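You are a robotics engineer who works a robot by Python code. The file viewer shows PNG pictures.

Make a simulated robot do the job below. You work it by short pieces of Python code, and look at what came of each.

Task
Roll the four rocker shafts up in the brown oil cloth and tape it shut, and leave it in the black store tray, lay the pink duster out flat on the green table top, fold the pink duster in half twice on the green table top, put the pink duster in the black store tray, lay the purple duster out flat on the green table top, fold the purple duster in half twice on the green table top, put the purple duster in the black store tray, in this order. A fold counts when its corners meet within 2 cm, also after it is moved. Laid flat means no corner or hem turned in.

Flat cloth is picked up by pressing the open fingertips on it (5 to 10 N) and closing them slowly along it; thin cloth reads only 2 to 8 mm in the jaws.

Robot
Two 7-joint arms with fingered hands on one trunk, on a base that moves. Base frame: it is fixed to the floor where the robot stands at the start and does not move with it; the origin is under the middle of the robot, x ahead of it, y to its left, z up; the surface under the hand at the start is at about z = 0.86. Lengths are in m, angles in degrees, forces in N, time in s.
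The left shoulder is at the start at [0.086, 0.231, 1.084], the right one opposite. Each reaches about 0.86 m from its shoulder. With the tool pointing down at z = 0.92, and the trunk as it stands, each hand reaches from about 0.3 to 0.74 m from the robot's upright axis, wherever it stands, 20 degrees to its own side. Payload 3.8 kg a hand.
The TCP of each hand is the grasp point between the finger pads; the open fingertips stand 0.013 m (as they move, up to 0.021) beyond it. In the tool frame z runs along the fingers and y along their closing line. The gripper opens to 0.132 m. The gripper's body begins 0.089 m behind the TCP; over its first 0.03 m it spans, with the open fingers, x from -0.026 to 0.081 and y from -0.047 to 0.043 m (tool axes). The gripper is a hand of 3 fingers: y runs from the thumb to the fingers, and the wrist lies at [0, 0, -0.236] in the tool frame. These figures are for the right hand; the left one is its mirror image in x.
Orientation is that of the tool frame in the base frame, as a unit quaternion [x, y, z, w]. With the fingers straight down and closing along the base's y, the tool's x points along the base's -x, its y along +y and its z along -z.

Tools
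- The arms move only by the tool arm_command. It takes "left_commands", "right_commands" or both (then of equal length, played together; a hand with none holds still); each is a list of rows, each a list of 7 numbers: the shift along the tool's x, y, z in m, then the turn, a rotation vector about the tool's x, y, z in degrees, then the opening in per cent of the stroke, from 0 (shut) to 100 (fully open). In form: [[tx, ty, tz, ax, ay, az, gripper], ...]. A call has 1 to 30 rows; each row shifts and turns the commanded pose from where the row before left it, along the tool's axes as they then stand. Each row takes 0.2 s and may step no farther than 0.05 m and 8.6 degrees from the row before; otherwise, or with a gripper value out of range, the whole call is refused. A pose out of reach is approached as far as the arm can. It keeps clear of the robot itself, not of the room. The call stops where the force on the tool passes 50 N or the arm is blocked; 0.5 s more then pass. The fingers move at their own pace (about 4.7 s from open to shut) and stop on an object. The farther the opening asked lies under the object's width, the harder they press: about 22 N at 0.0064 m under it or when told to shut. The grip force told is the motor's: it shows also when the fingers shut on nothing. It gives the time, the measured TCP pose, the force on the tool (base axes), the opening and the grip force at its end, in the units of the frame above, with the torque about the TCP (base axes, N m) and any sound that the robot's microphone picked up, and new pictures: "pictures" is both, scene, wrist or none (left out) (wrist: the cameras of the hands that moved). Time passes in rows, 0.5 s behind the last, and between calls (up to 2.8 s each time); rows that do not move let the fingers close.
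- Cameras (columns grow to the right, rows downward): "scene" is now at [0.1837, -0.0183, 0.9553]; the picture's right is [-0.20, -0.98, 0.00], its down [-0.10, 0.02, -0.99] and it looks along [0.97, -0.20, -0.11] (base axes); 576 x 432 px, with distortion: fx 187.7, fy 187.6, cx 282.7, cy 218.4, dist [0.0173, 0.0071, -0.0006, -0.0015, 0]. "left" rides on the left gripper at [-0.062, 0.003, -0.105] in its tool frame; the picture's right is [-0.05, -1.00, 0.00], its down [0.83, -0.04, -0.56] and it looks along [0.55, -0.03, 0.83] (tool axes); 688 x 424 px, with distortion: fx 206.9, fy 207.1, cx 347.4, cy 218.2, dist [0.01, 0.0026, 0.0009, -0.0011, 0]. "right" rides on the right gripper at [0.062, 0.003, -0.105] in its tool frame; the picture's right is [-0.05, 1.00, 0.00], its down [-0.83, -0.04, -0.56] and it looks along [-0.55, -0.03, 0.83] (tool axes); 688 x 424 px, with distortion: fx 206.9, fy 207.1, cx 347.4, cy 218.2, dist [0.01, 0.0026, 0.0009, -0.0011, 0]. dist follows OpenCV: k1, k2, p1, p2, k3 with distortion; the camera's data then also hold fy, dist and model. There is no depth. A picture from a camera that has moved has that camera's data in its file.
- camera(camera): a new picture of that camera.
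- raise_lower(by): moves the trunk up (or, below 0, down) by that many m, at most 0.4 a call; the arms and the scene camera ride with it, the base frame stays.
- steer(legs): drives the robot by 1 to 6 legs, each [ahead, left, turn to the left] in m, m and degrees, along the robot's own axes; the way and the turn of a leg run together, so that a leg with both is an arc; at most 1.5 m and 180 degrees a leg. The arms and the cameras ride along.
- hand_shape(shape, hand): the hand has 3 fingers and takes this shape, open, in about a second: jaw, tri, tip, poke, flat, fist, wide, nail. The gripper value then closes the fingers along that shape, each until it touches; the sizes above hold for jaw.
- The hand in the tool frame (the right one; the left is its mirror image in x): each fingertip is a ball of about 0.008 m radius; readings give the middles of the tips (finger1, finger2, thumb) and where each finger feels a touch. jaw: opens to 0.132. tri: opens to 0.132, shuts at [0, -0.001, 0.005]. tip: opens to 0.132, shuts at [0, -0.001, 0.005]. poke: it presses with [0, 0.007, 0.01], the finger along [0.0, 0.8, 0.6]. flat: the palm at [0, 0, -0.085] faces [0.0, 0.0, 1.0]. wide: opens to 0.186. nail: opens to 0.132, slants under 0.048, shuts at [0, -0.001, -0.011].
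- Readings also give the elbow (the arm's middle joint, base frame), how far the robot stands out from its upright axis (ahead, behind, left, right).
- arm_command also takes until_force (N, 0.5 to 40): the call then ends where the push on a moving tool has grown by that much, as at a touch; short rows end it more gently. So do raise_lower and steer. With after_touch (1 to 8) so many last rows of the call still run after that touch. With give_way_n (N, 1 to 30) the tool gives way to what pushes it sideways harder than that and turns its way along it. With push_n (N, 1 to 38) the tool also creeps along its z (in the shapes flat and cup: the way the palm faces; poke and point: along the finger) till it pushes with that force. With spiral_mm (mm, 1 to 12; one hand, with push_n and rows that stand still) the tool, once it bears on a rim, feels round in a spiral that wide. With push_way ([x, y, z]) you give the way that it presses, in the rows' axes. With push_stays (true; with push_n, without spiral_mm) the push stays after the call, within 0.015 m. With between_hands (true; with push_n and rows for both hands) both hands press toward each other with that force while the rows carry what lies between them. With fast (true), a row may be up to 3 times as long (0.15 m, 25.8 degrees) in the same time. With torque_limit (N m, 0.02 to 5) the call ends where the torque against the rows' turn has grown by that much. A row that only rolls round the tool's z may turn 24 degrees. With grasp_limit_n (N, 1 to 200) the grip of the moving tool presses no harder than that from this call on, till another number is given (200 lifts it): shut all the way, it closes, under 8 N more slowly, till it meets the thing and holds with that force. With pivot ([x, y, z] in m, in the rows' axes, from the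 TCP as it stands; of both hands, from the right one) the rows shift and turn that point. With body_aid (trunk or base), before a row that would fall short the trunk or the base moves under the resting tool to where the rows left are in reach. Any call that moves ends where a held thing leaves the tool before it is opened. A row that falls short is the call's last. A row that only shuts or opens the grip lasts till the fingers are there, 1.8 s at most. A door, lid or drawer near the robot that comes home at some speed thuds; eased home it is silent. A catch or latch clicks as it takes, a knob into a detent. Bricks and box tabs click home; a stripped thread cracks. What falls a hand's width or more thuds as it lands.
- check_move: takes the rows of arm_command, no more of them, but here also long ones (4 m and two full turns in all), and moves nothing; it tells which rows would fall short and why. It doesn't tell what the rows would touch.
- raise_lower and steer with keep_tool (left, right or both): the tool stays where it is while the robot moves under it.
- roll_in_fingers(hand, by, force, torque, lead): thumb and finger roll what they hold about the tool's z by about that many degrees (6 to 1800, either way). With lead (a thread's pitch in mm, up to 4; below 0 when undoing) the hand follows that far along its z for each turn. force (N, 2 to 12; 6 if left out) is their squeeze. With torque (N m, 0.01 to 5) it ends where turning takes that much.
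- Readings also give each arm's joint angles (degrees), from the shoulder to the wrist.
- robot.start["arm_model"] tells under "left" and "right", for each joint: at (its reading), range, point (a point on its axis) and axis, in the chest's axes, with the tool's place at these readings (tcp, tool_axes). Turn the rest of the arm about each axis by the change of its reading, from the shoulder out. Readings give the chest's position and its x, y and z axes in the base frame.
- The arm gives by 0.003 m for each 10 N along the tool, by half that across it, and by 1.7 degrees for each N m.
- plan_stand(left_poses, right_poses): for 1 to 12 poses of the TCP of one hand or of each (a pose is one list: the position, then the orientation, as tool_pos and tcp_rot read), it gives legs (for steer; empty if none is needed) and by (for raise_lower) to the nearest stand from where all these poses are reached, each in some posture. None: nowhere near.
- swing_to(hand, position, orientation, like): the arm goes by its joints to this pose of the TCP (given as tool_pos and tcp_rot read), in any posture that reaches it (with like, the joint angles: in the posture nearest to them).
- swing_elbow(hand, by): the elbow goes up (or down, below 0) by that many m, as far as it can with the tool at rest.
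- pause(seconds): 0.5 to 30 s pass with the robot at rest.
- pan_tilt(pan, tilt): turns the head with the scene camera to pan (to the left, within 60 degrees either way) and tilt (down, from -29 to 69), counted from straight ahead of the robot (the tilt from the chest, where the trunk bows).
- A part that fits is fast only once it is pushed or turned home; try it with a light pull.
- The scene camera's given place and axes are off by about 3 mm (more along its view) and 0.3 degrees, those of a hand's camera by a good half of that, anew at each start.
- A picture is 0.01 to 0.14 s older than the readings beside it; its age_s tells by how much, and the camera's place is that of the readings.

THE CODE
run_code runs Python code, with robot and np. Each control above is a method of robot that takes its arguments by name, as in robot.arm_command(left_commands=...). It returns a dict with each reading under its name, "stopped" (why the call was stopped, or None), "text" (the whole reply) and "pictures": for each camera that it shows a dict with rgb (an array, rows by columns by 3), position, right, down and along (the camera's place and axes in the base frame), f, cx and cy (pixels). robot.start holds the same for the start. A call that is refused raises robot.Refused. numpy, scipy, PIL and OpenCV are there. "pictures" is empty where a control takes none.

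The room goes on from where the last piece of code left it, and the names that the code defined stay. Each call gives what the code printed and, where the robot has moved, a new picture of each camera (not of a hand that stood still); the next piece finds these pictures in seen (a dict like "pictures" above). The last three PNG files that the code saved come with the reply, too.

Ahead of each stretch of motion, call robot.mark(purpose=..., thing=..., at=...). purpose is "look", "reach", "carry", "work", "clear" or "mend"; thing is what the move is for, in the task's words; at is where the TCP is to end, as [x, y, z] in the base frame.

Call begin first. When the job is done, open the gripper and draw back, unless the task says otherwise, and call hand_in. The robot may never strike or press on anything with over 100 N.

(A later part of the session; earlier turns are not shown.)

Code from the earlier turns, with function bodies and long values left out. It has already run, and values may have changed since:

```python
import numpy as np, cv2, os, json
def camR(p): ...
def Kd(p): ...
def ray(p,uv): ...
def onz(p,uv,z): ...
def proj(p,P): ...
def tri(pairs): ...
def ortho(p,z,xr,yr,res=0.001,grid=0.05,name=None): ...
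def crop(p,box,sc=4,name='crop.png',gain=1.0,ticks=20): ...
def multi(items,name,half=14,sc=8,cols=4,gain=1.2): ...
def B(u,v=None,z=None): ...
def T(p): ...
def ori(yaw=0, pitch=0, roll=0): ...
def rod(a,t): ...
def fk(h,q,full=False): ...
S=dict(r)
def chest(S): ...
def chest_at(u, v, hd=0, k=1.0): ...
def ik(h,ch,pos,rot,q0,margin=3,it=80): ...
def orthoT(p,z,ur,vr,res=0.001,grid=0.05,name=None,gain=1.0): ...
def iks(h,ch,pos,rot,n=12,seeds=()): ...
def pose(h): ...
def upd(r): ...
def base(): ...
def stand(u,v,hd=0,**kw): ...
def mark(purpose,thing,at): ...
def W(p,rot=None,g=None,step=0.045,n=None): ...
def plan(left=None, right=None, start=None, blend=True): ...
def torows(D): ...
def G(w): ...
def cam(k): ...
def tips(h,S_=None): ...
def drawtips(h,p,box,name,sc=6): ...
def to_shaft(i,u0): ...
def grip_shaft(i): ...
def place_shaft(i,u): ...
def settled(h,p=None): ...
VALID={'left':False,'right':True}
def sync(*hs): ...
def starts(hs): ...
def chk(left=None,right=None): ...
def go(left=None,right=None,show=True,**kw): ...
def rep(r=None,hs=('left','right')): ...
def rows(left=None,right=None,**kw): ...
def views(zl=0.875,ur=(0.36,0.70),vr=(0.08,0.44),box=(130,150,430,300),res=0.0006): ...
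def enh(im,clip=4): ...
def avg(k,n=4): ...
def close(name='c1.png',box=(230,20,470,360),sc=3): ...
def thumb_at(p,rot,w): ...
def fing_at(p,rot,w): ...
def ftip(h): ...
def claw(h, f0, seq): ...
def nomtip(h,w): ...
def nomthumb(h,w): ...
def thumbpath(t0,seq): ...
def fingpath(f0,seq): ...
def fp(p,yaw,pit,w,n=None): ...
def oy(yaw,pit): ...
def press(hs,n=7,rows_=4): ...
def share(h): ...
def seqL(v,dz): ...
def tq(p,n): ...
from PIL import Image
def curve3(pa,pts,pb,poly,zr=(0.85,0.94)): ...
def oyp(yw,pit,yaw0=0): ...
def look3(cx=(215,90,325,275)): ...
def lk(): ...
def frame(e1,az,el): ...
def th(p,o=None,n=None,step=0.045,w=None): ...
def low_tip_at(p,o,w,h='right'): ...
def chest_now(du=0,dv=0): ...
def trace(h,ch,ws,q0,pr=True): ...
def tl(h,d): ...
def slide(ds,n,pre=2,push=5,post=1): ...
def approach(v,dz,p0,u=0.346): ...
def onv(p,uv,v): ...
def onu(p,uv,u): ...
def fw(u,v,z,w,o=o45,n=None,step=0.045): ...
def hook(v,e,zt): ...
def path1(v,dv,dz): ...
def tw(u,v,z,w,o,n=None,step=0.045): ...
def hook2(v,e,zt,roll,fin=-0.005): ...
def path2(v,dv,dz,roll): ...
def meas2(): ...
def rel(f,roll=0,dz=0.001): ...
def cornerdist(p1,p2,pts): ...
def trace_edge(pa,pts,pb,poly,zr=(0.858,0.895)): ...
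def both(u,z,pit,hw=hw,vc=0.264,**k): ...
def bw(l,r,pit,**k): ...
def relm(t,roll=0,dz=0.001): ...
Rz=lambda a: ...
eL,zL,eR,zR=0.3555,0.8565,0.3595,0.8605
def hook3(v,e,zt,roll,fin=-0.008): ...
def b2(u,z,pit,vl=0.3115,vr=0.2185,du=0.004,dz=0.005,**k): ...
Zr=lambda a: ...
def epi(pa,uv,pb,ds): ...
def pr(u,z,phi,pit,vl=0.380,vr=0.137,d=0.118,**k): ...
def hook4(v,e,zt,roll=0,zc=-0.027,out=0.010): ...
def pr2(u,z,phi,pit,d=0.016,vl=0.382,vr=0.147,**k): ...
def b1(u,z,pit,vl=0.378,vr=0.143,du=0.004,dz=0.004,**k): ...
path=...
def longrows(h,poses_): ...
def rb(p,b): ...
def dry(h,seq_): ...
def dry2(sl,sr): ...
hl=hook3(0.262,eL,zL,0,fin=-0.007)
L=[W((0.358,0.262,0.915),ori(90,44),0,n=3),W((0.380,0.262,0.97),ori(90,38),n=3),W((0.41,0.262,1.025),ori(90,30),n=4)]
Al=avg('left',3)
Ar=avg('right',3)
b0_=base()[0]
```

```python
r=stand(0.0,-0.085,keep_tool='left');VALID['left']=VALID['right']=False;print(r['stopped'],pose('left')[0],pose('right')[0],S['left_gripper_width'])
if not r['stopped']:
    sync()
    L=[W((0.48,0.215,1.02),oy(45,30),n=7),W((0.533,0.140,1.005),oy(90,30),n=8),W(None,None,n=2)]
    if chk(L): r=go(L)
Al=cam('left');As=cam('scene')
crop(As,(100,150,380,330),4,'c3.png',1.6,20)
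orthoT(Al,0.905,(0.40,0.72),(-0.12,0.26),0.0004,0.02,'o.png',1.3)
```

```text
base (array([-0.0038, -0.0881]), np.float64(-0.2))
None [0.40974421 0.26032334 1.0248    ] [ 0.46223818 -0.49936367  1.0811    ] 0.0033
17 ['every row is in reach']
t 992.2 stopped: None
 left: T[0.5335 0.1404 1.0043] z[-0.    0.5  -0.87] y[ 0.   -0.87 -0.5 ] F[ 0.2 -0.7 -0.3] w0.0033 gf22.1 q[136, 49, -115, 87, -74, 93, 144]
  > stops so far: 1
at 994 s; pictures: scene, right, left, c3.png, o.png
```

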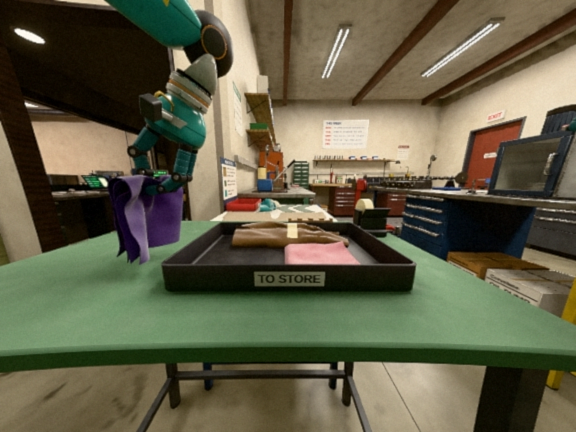

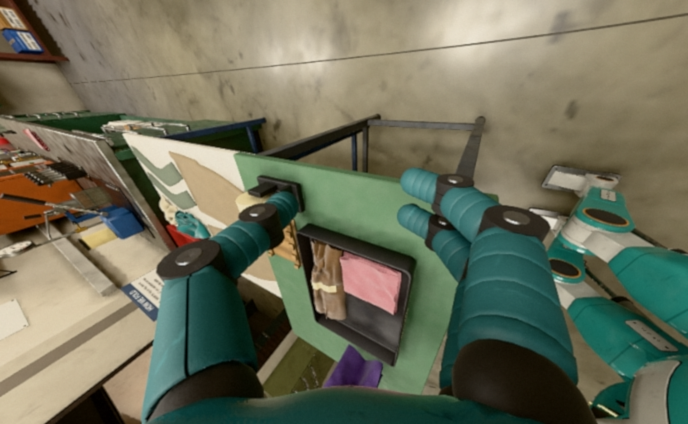

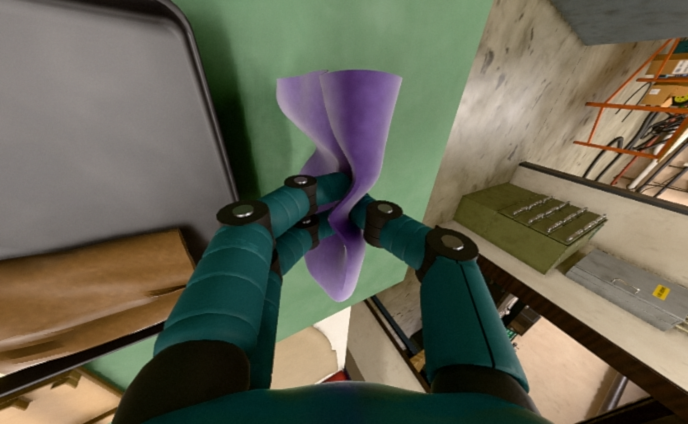

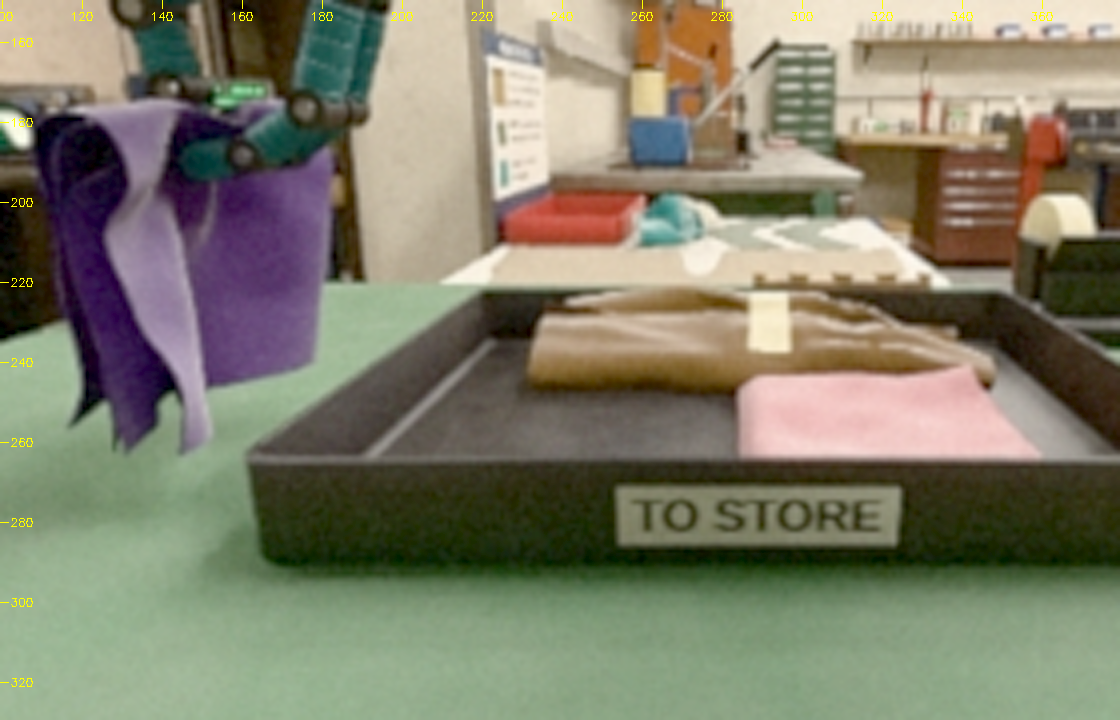

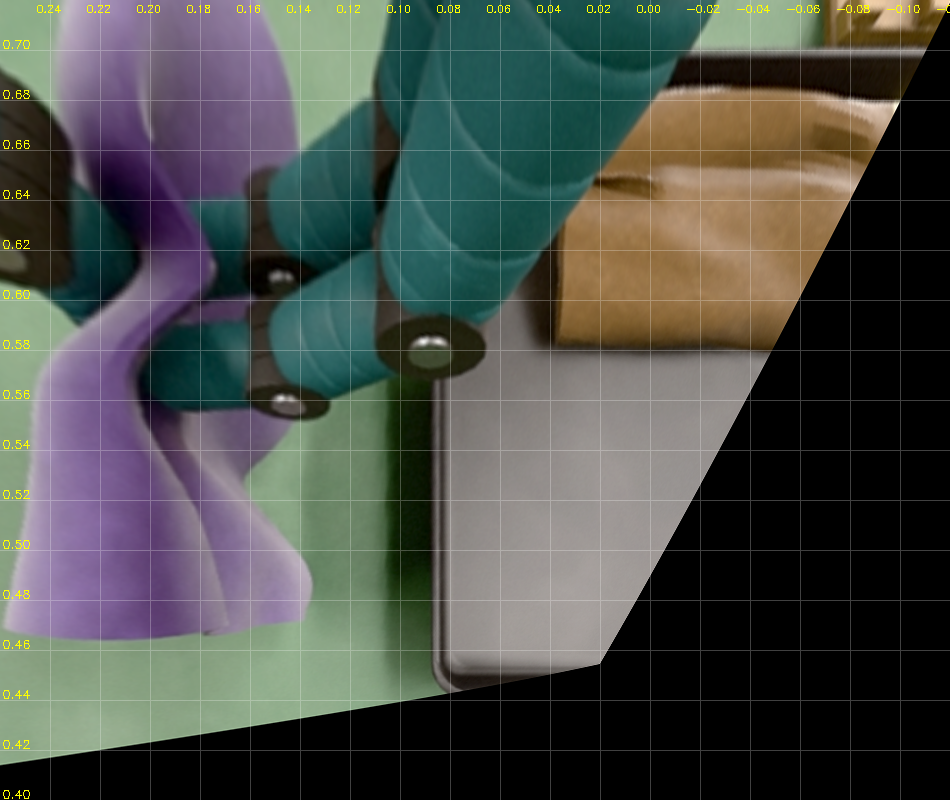

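```python
L=[W((0.535,0.122,0.990),oy(90,30),n=3),W((0.535,0.082,0.983),oy(90,35),n=5),W((0.535,0.042,0.960),oy(90,40),n=6)]
if chk(L): r=go(L)
Al=cam('left');As=avg('scene',3)
crop(As,(130,170,330,300),6,'c3.png',1.6,10)
orthoT(Al,0.905,(0.42,0.68),(-0.08,0.20),0.0003,0.02,'o.png',1.3)
```

```text
14 ['every row is in reach']
t 998.6 stopped: None
 left: T[0.5358 0.0425 0.9598] z[-0.    0.64 -0.77] y[-0.   -0.77 -0.64] F[ 0.4 -0.4 -0.2] w0.0033 gf22.3 q[131, 26, -115, 72, -73, 99, 150]
  > stops so far: 1
at 999 s; pictures: scene, left, c3.png, o.png
```

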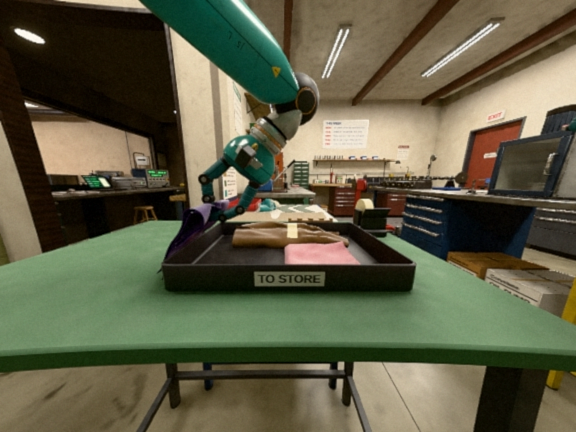

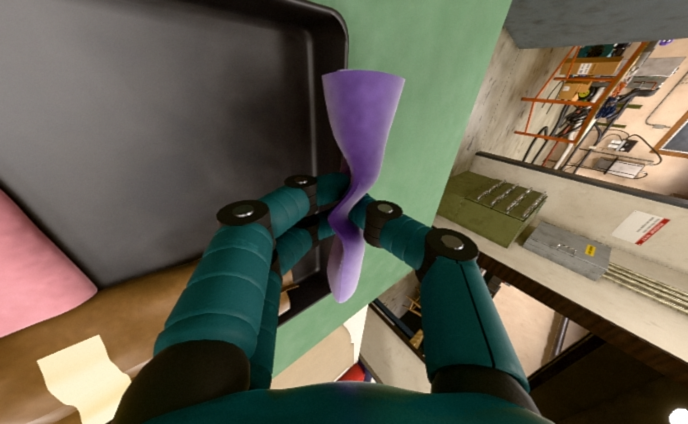

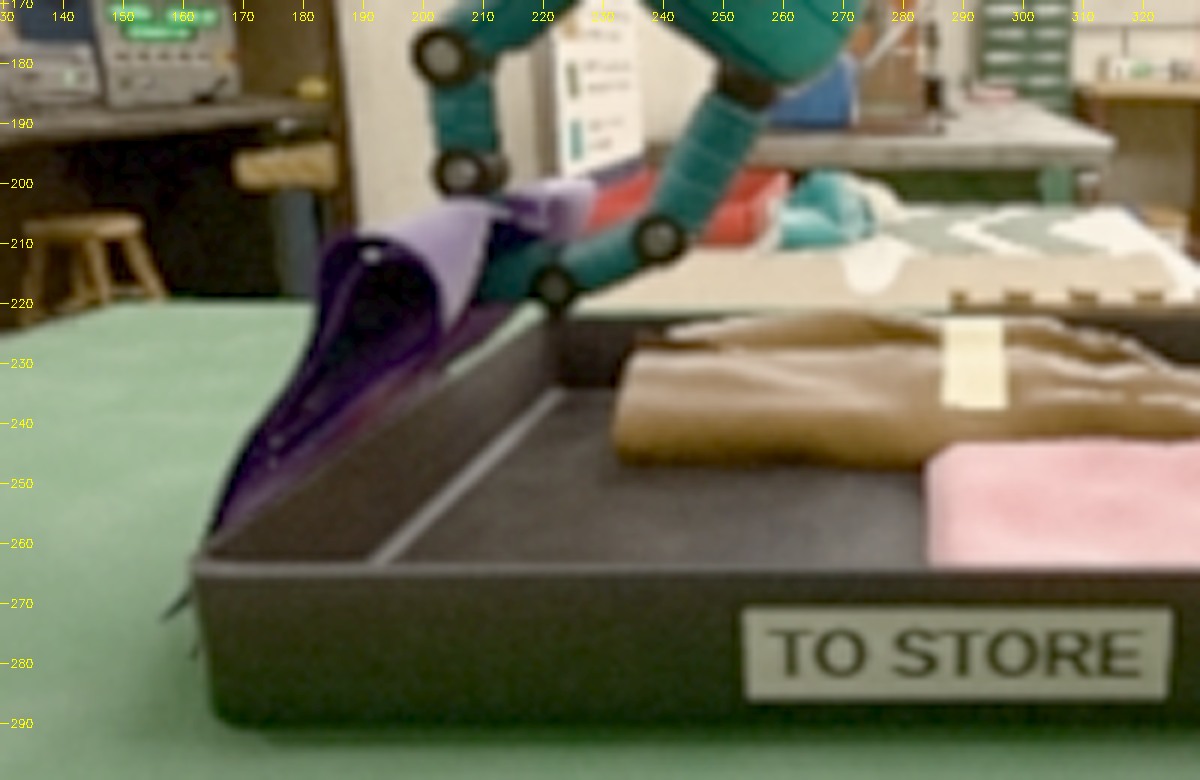

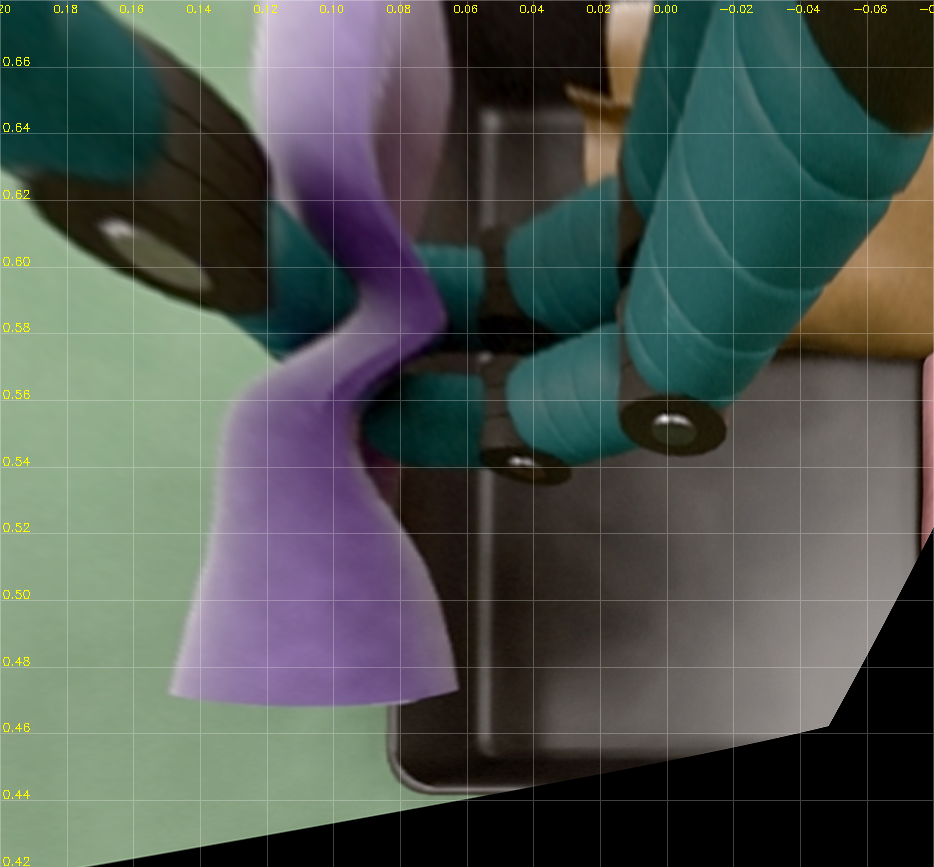

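```python
L=[W((0.535,0.005,0.936),oy(90,45),n=6),W((0.535,-0.025,0.916),oy(90,45),n=6),W((0.535,-0.049,0.902),oy(90,45),n=6)]
if chk(L): r=go(L)
Al=cam('left');As=avg('scene',3);Ar=avg('right',3)
crop(As,(150,180,350,300),6,'c3.png',1.6,10)
crop(Ar,(290,220,430,380),6,'c2.png',1.5,10)
orthoT(Al,0.87,(0.42,0.68),(-0.16,0.12),0.0003,0.02,'o.png',1.3);print(ftip('left'))
```

```text
18 ['every row is in reach']
t 1003.0 stopped: None
 left: T[ 0.5357 -0.0491  0.9023] z[ 0.    0.71 -0.71] y[-0.   -0.71 -0.71] F[ 0.2 -0.3 -0.3] w0.0033 gf22.1 q[123, 2, -116, 42, -74, 105, 146]
  > stops so far: 1
(array([ 0.53611102, -0.05176471,  0.89438754]), array([ 0.53563807, -0.04374286,  0.90511327]))
at 1003 s; pictures: scene, left, c3.png, c2.png, o.png
```

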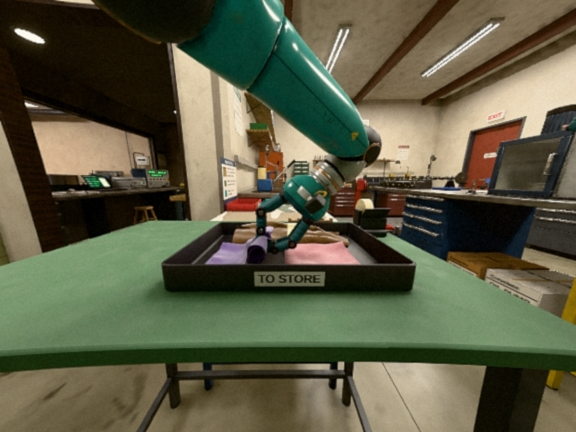

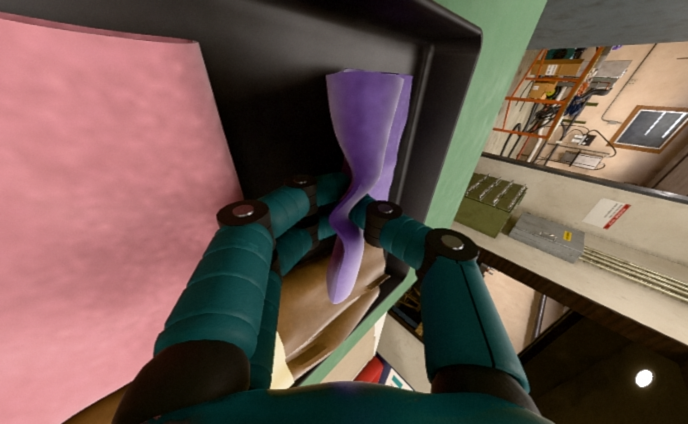

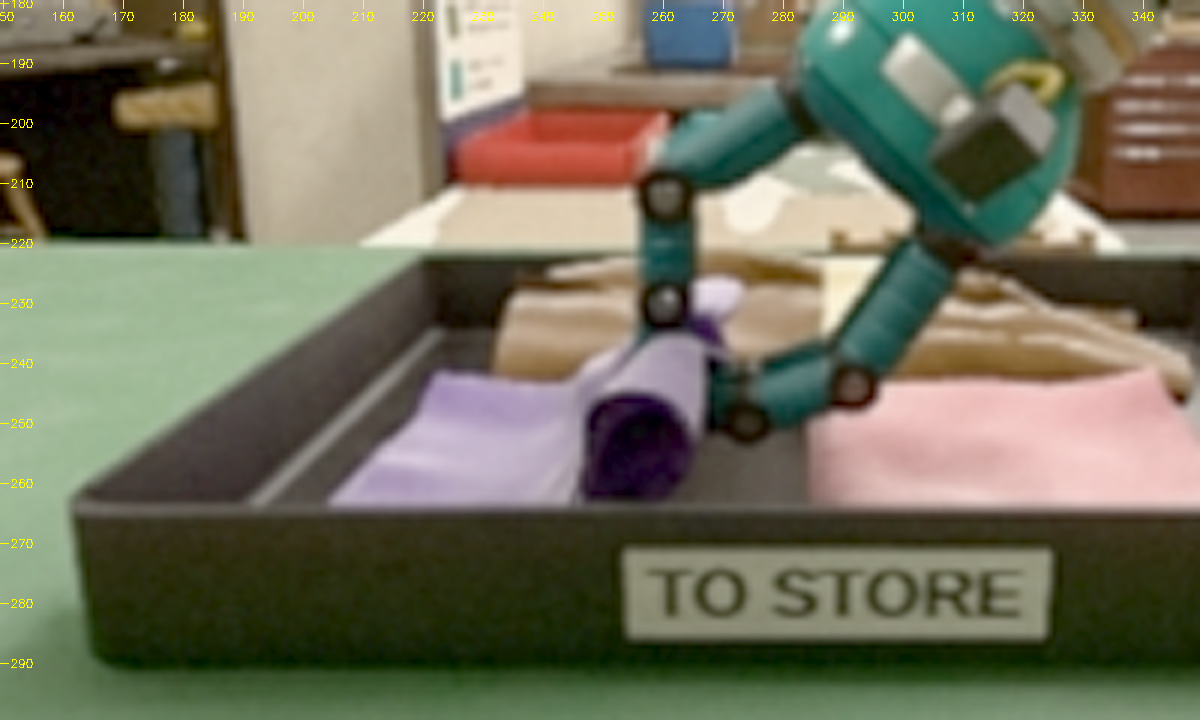

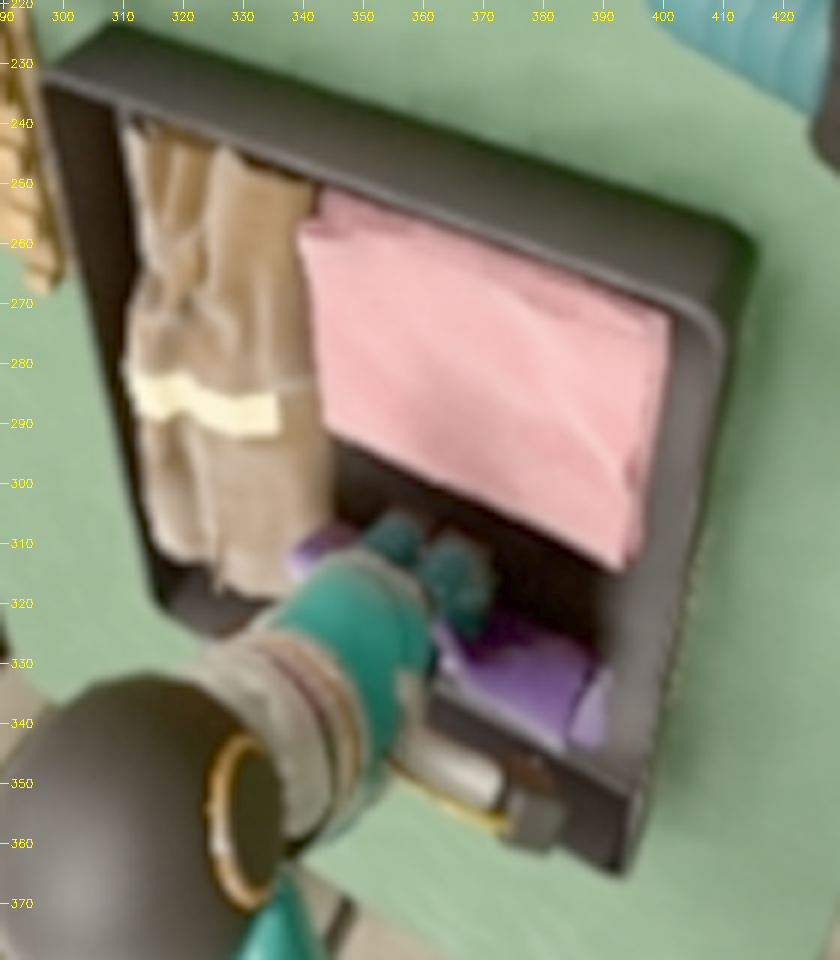

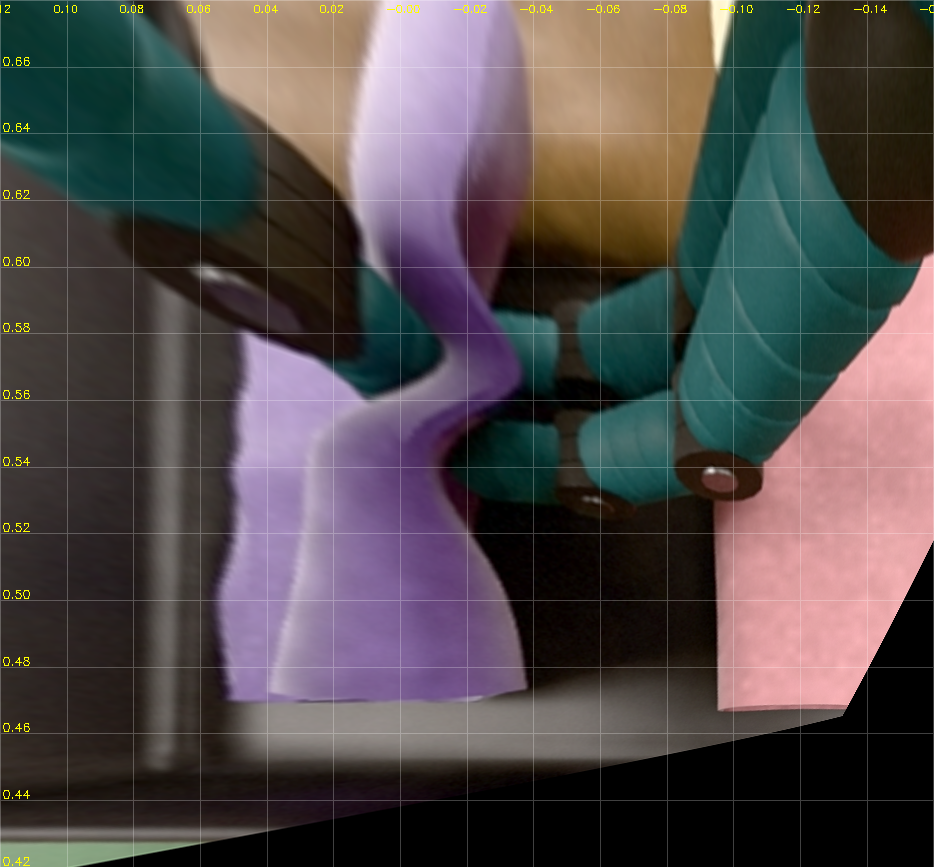

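```python
o=oy(90,45)
mark('clear','purple duster in the black store tray',(0.536,-0.045,0.905))
L=[fw(0.536,-0.056,0.887,0.0,o,n=3),fw(0.536,-0.057,0.886,0.016,o,n=3),fw(0.536,-0.058,0.886,0.040,o,n=5),W(None,None,None,n=1)]
if chk(L): r=go(L)
Al=cam('left');As=avg('scene',3)
crop(As,(150,180,350,300),6,'c3.png',1.6,10)
orthoT(Al,0.87,(0.42,0.68),(-0.16,0.12),0.0003,0.02,'o.png',1.3);print(ftip('left'))
```

```text
12 ['every row is in reach']
t 1005.5 stopped: None
 left: T[ 0.5364 -0.0413  0.9101] z[ 0.    0.71 -0.71] y[-0.   -0.71 -0.71] F[ 0.4 -0.2 -0.5] w0.0392 gf0.0 q[124, 5, -116, 45, -74, 105, 147]
  > stops so far: 1
(array([ 0.53688101, -0.05755376,  0.88702315]), array([ 0.53695549, -0.01769962,  0.92749838]))
at 1006 s; pictures: scene, left, c3.png, o.png
```

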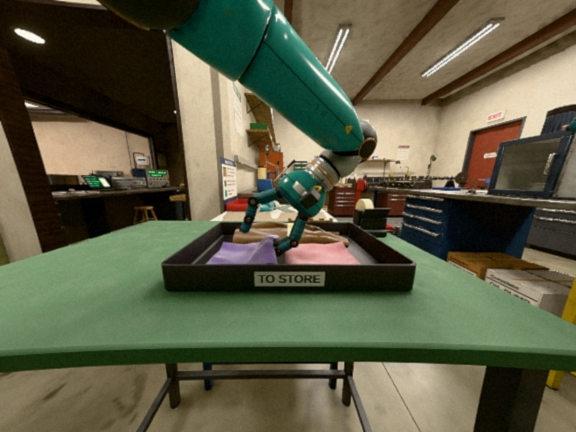

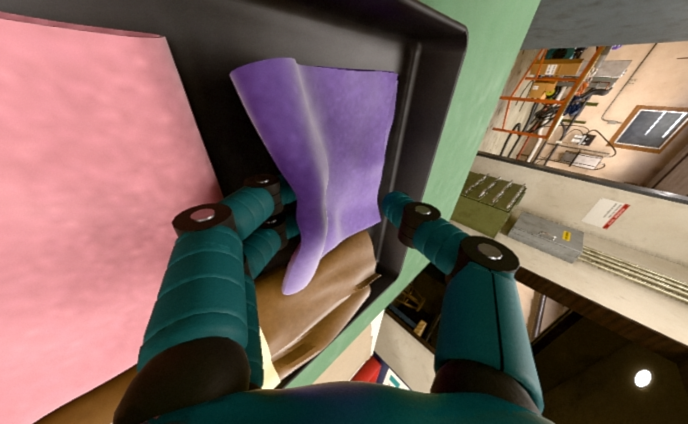

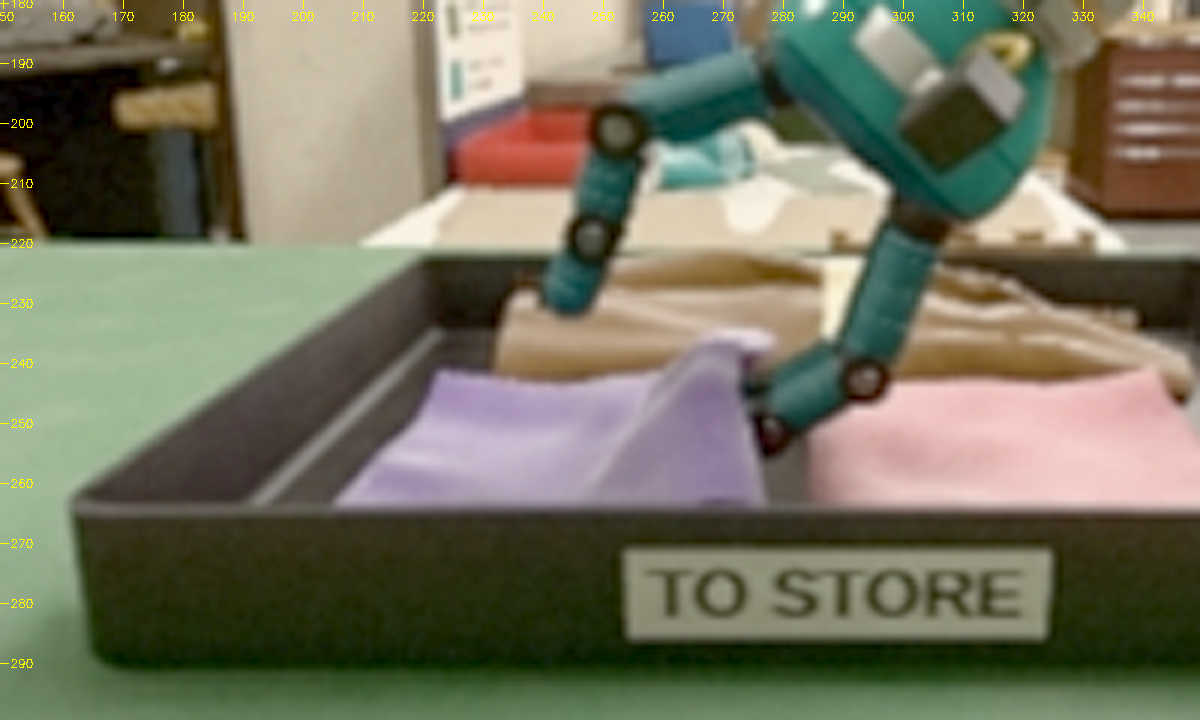

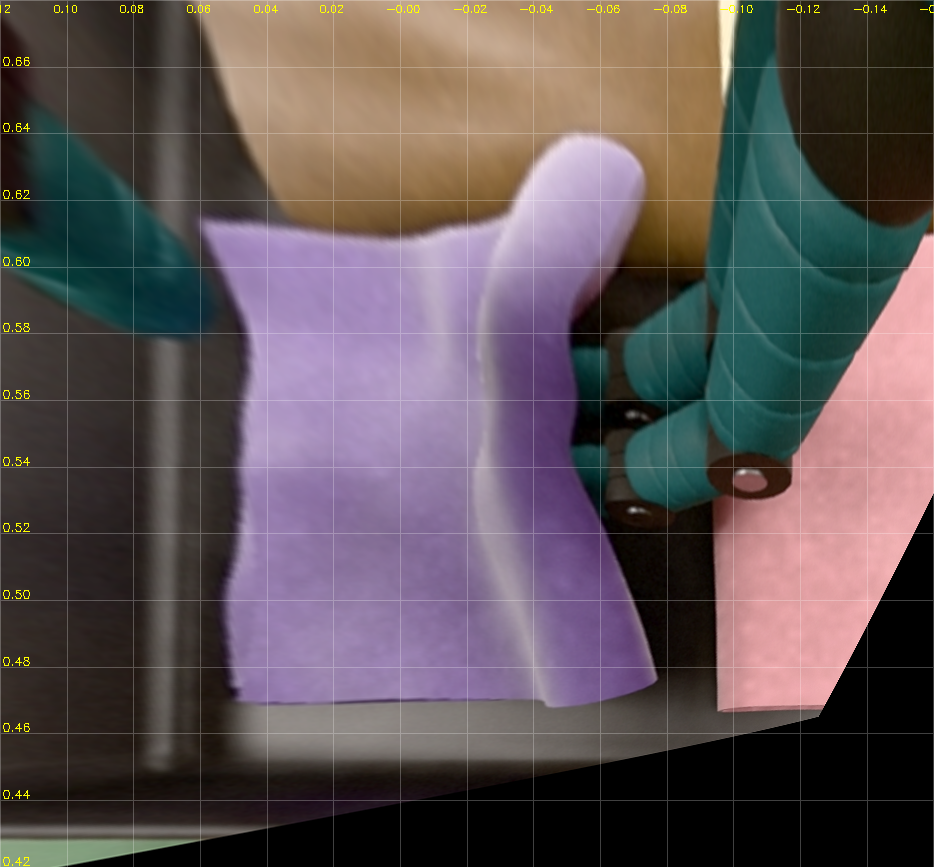

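```python
L=[fw(0.536,-0.080,0.887,0.040,oy(90,42),n=4),fw(0.536,-0.108,0.895,0.040,oy(90,36),n=4),fw(0.536,-0.118,0.915,0.044,oy(90,30),n=3)]
if chk(L): r=go(L)
Al=avg('left',3);As=avg('scene',3)
crop(As,(150,180,400,300),5,'c3.png',1.6,10)
orthoT(Al,0.87,(0.42,0.68),(-0.20,0.12),0.0003,0.02,'o.png',1.3);print(ftip('left'))
```

```text
11 ['every row is in reach']
t 1008.4 stopped: None
 left: T[ 0.5361 -0.0941  0.9354] z[-0.    0.5  -0.87] y[ 0.   -0.87 -0.5 ] F[ 0.2 -0.4 -0.1] w0.0429 gf0.1 q[127, 8, -108, 46, -70, 100, 147]
  > stops so far: 1
(array([ 0.53613511, -0.11769281,  0.91535669]), array([ 0.53654344, -0.06510515,  0.94728448]))
at 1008 s; pictures: scene, left, c3.png, o.png
```

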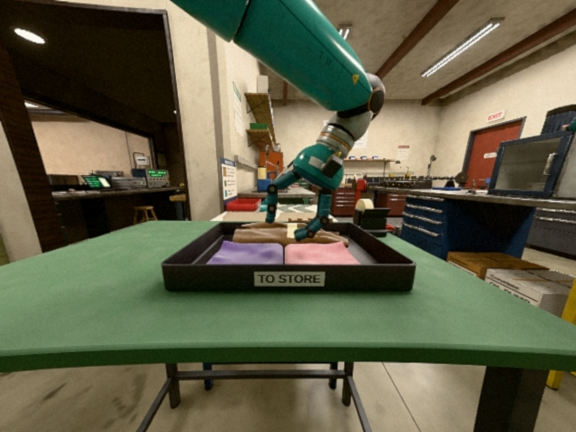

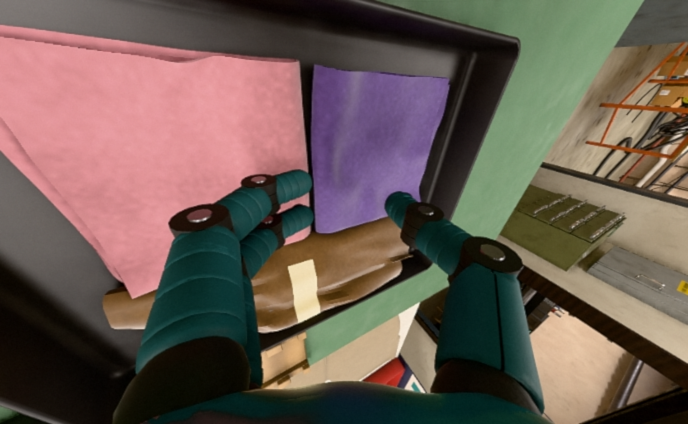

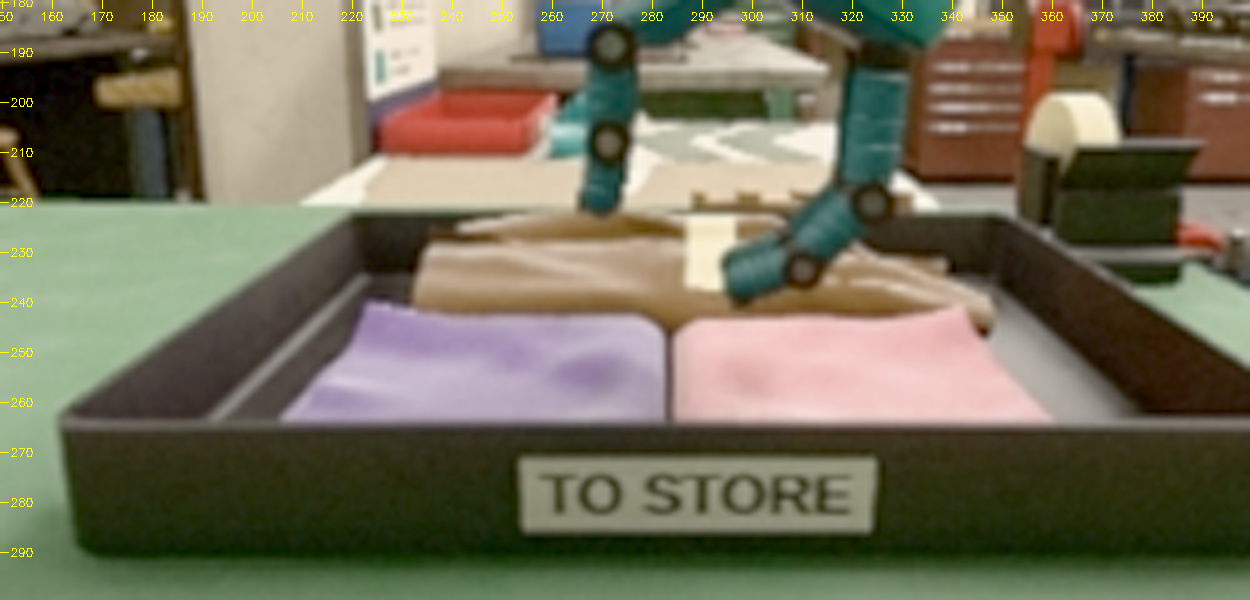

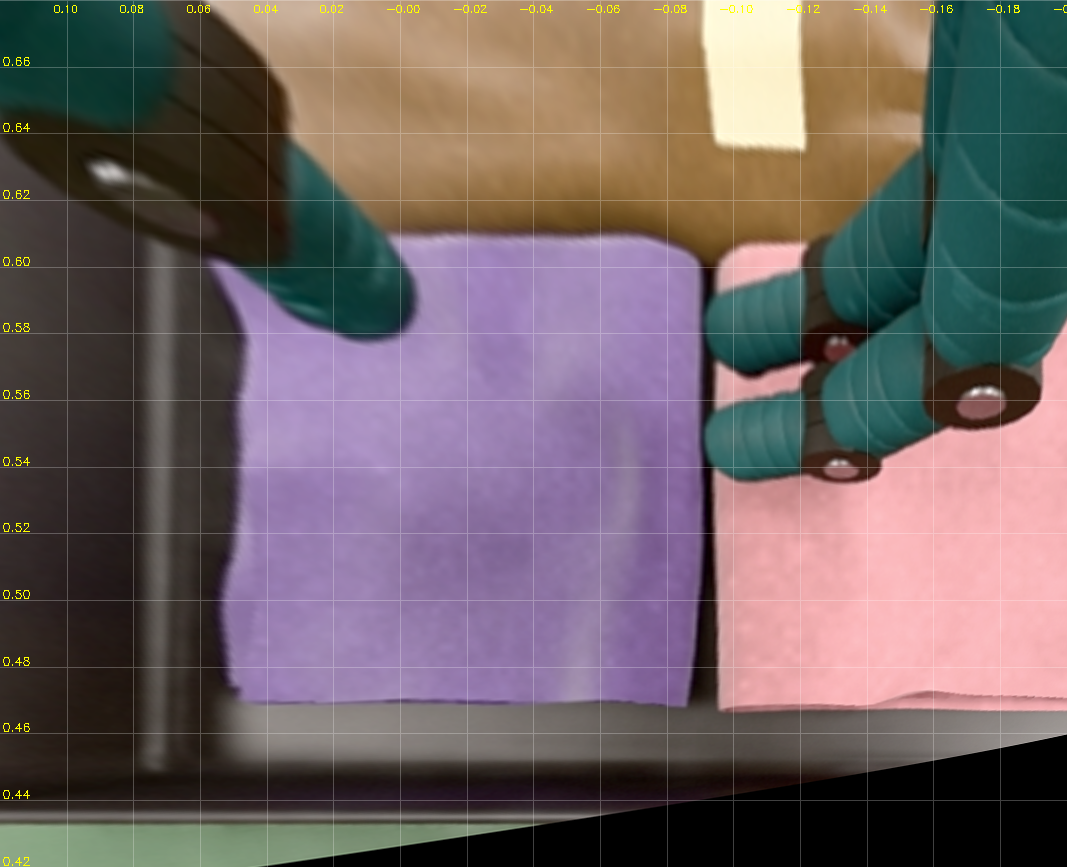

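```python
mark('clear','purple duster in the black store tray',(0.40,0.16,1.04))
L=[W((0.52,-0.04,0.965),oy(65,25),G(0.07),n=4),W((0.475,0.06,0.965),oy(15,20),G(0.10),n=8)]
if chk(L): r=go(L)
Al=avg('left',6);print(T(Al['position']))
orthoT(Al,0.868,(0.43,0.66),(-0.13,0.11),0.00022,0.01,'o.png',1.3)
c=proj(Al,B(0.47,0.047,0.868)).ravel();print(c)
x,y=int(c[0]),int(c[1]);crop(Al,(max(x-50,0),max(y-40,0),x+110,y+70),8,'c1.png',1.5,10)
```

```text
12 ['every row is in reach']
t 1011.5 stopped: None
 left: T[0.4754 0.0607 0.9648] z[ 0.33  0.09 -0.94] y[-0.91 -0.24 -0.34] F[ 0.2 -0.5 -0.1] w0.098 gf0.0 q[135, 63, -107, 122, -92, 68, 100]
  > stops so far: 1
[0.42274435 0.11022336 1.0624    ]
[303.09755134 168.16095767]
at 1011 s; pictures: scene, left, o.png, c1.png
```

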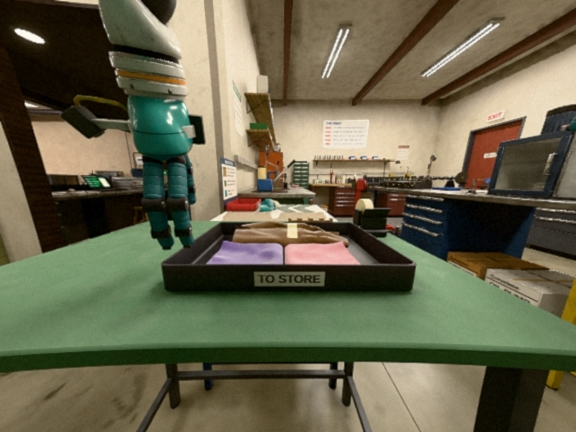

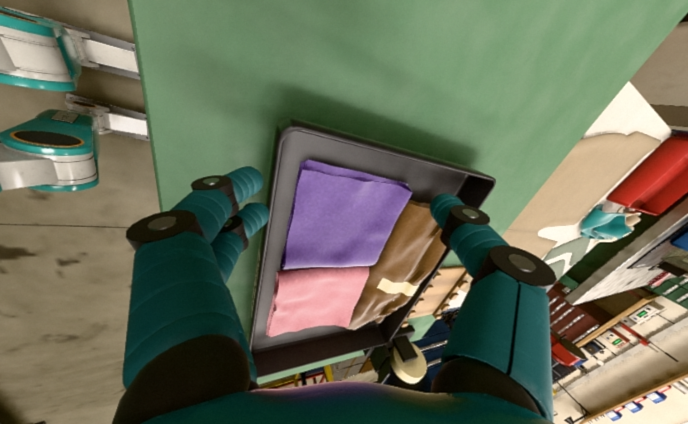

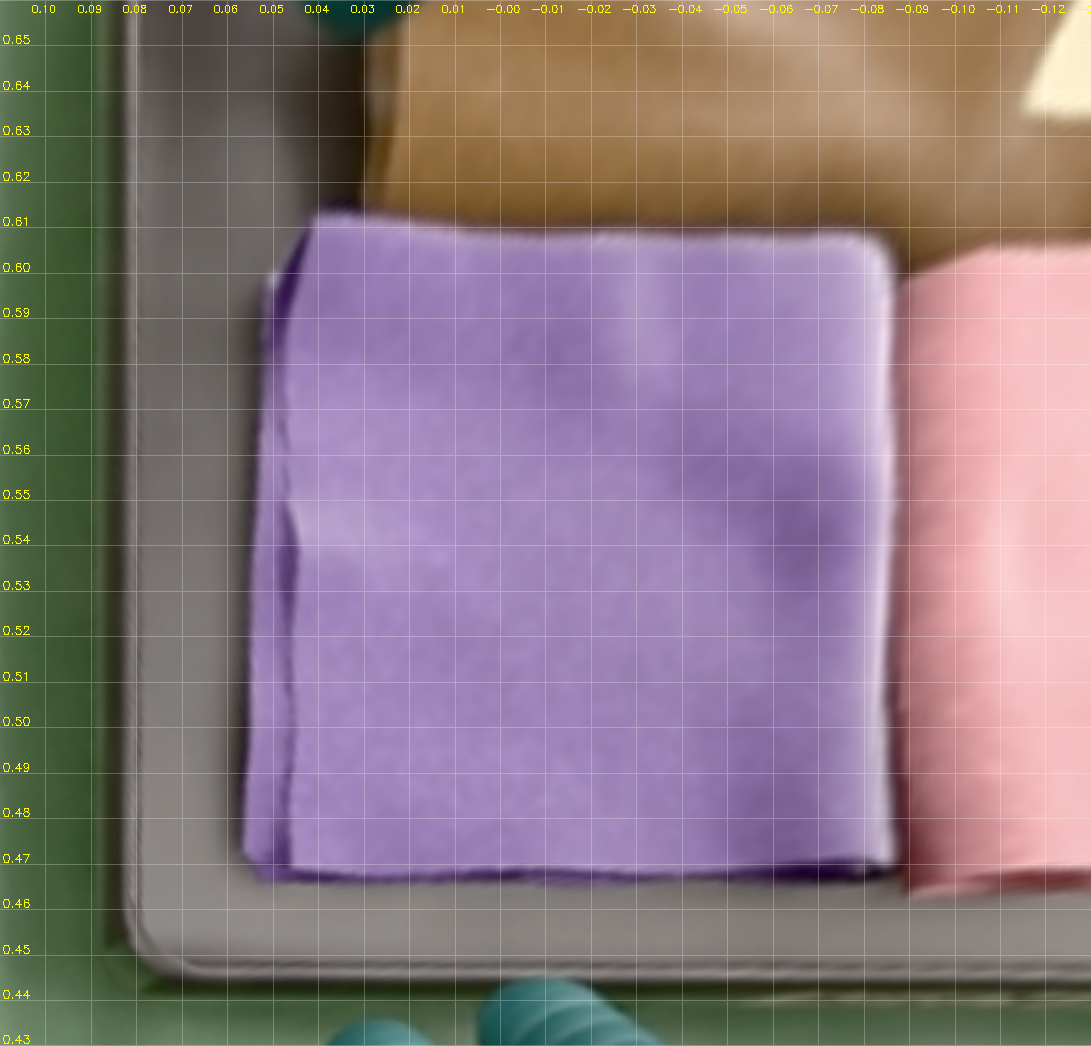

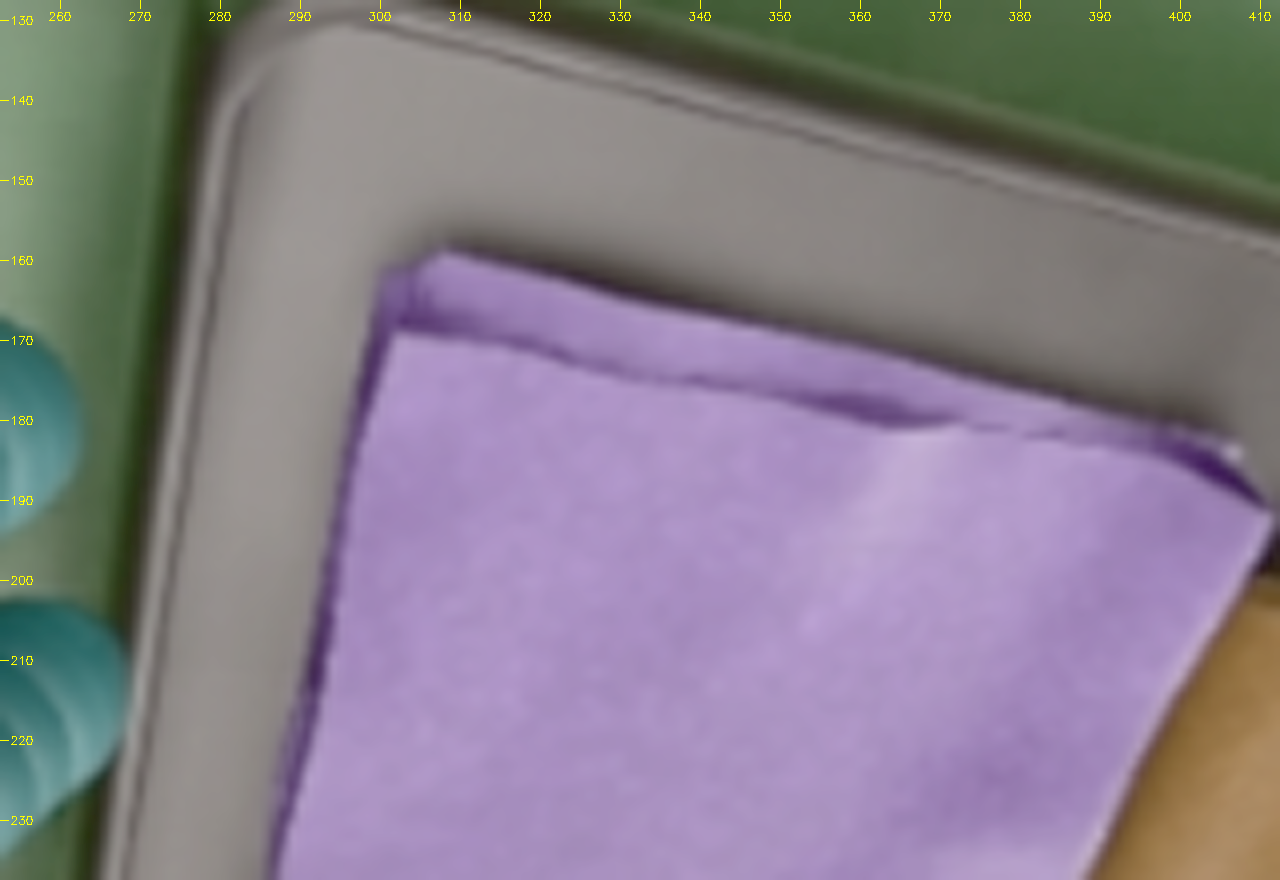

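```python
Al=avg('left',16)
im=Al['rgb'][145:205,285:335].astype(np.float32)
im=cv2.resize(im,None,fx=16,fy=16,interpolation=cv2.INTER_LANCZOS4)
bl=cv2.GaussianBlur(im,(0,0),22);sh=np.clip(im+1.6*(im-bl),0,255)
g_=sh.mean(2);lo,hi=np.percentile(g_,[1,99]);sh=np.clip((sh-lo)/(hi-lo)*230+10,0,255).astype(np.uint8)
Image.fromarray(sh).save('c1.png')
crop(Al,(245,190,455,370),6,'c2.png',1.3,20)
Ar=avg('right',10)
orthoT(Ar,0.872,(0.43,0.72),(-0.29,0.10),0.00035,0.02,'o.png',1.3)
```

```text
at 1011 s; pictures: c1.png, c2.png, o.png
```

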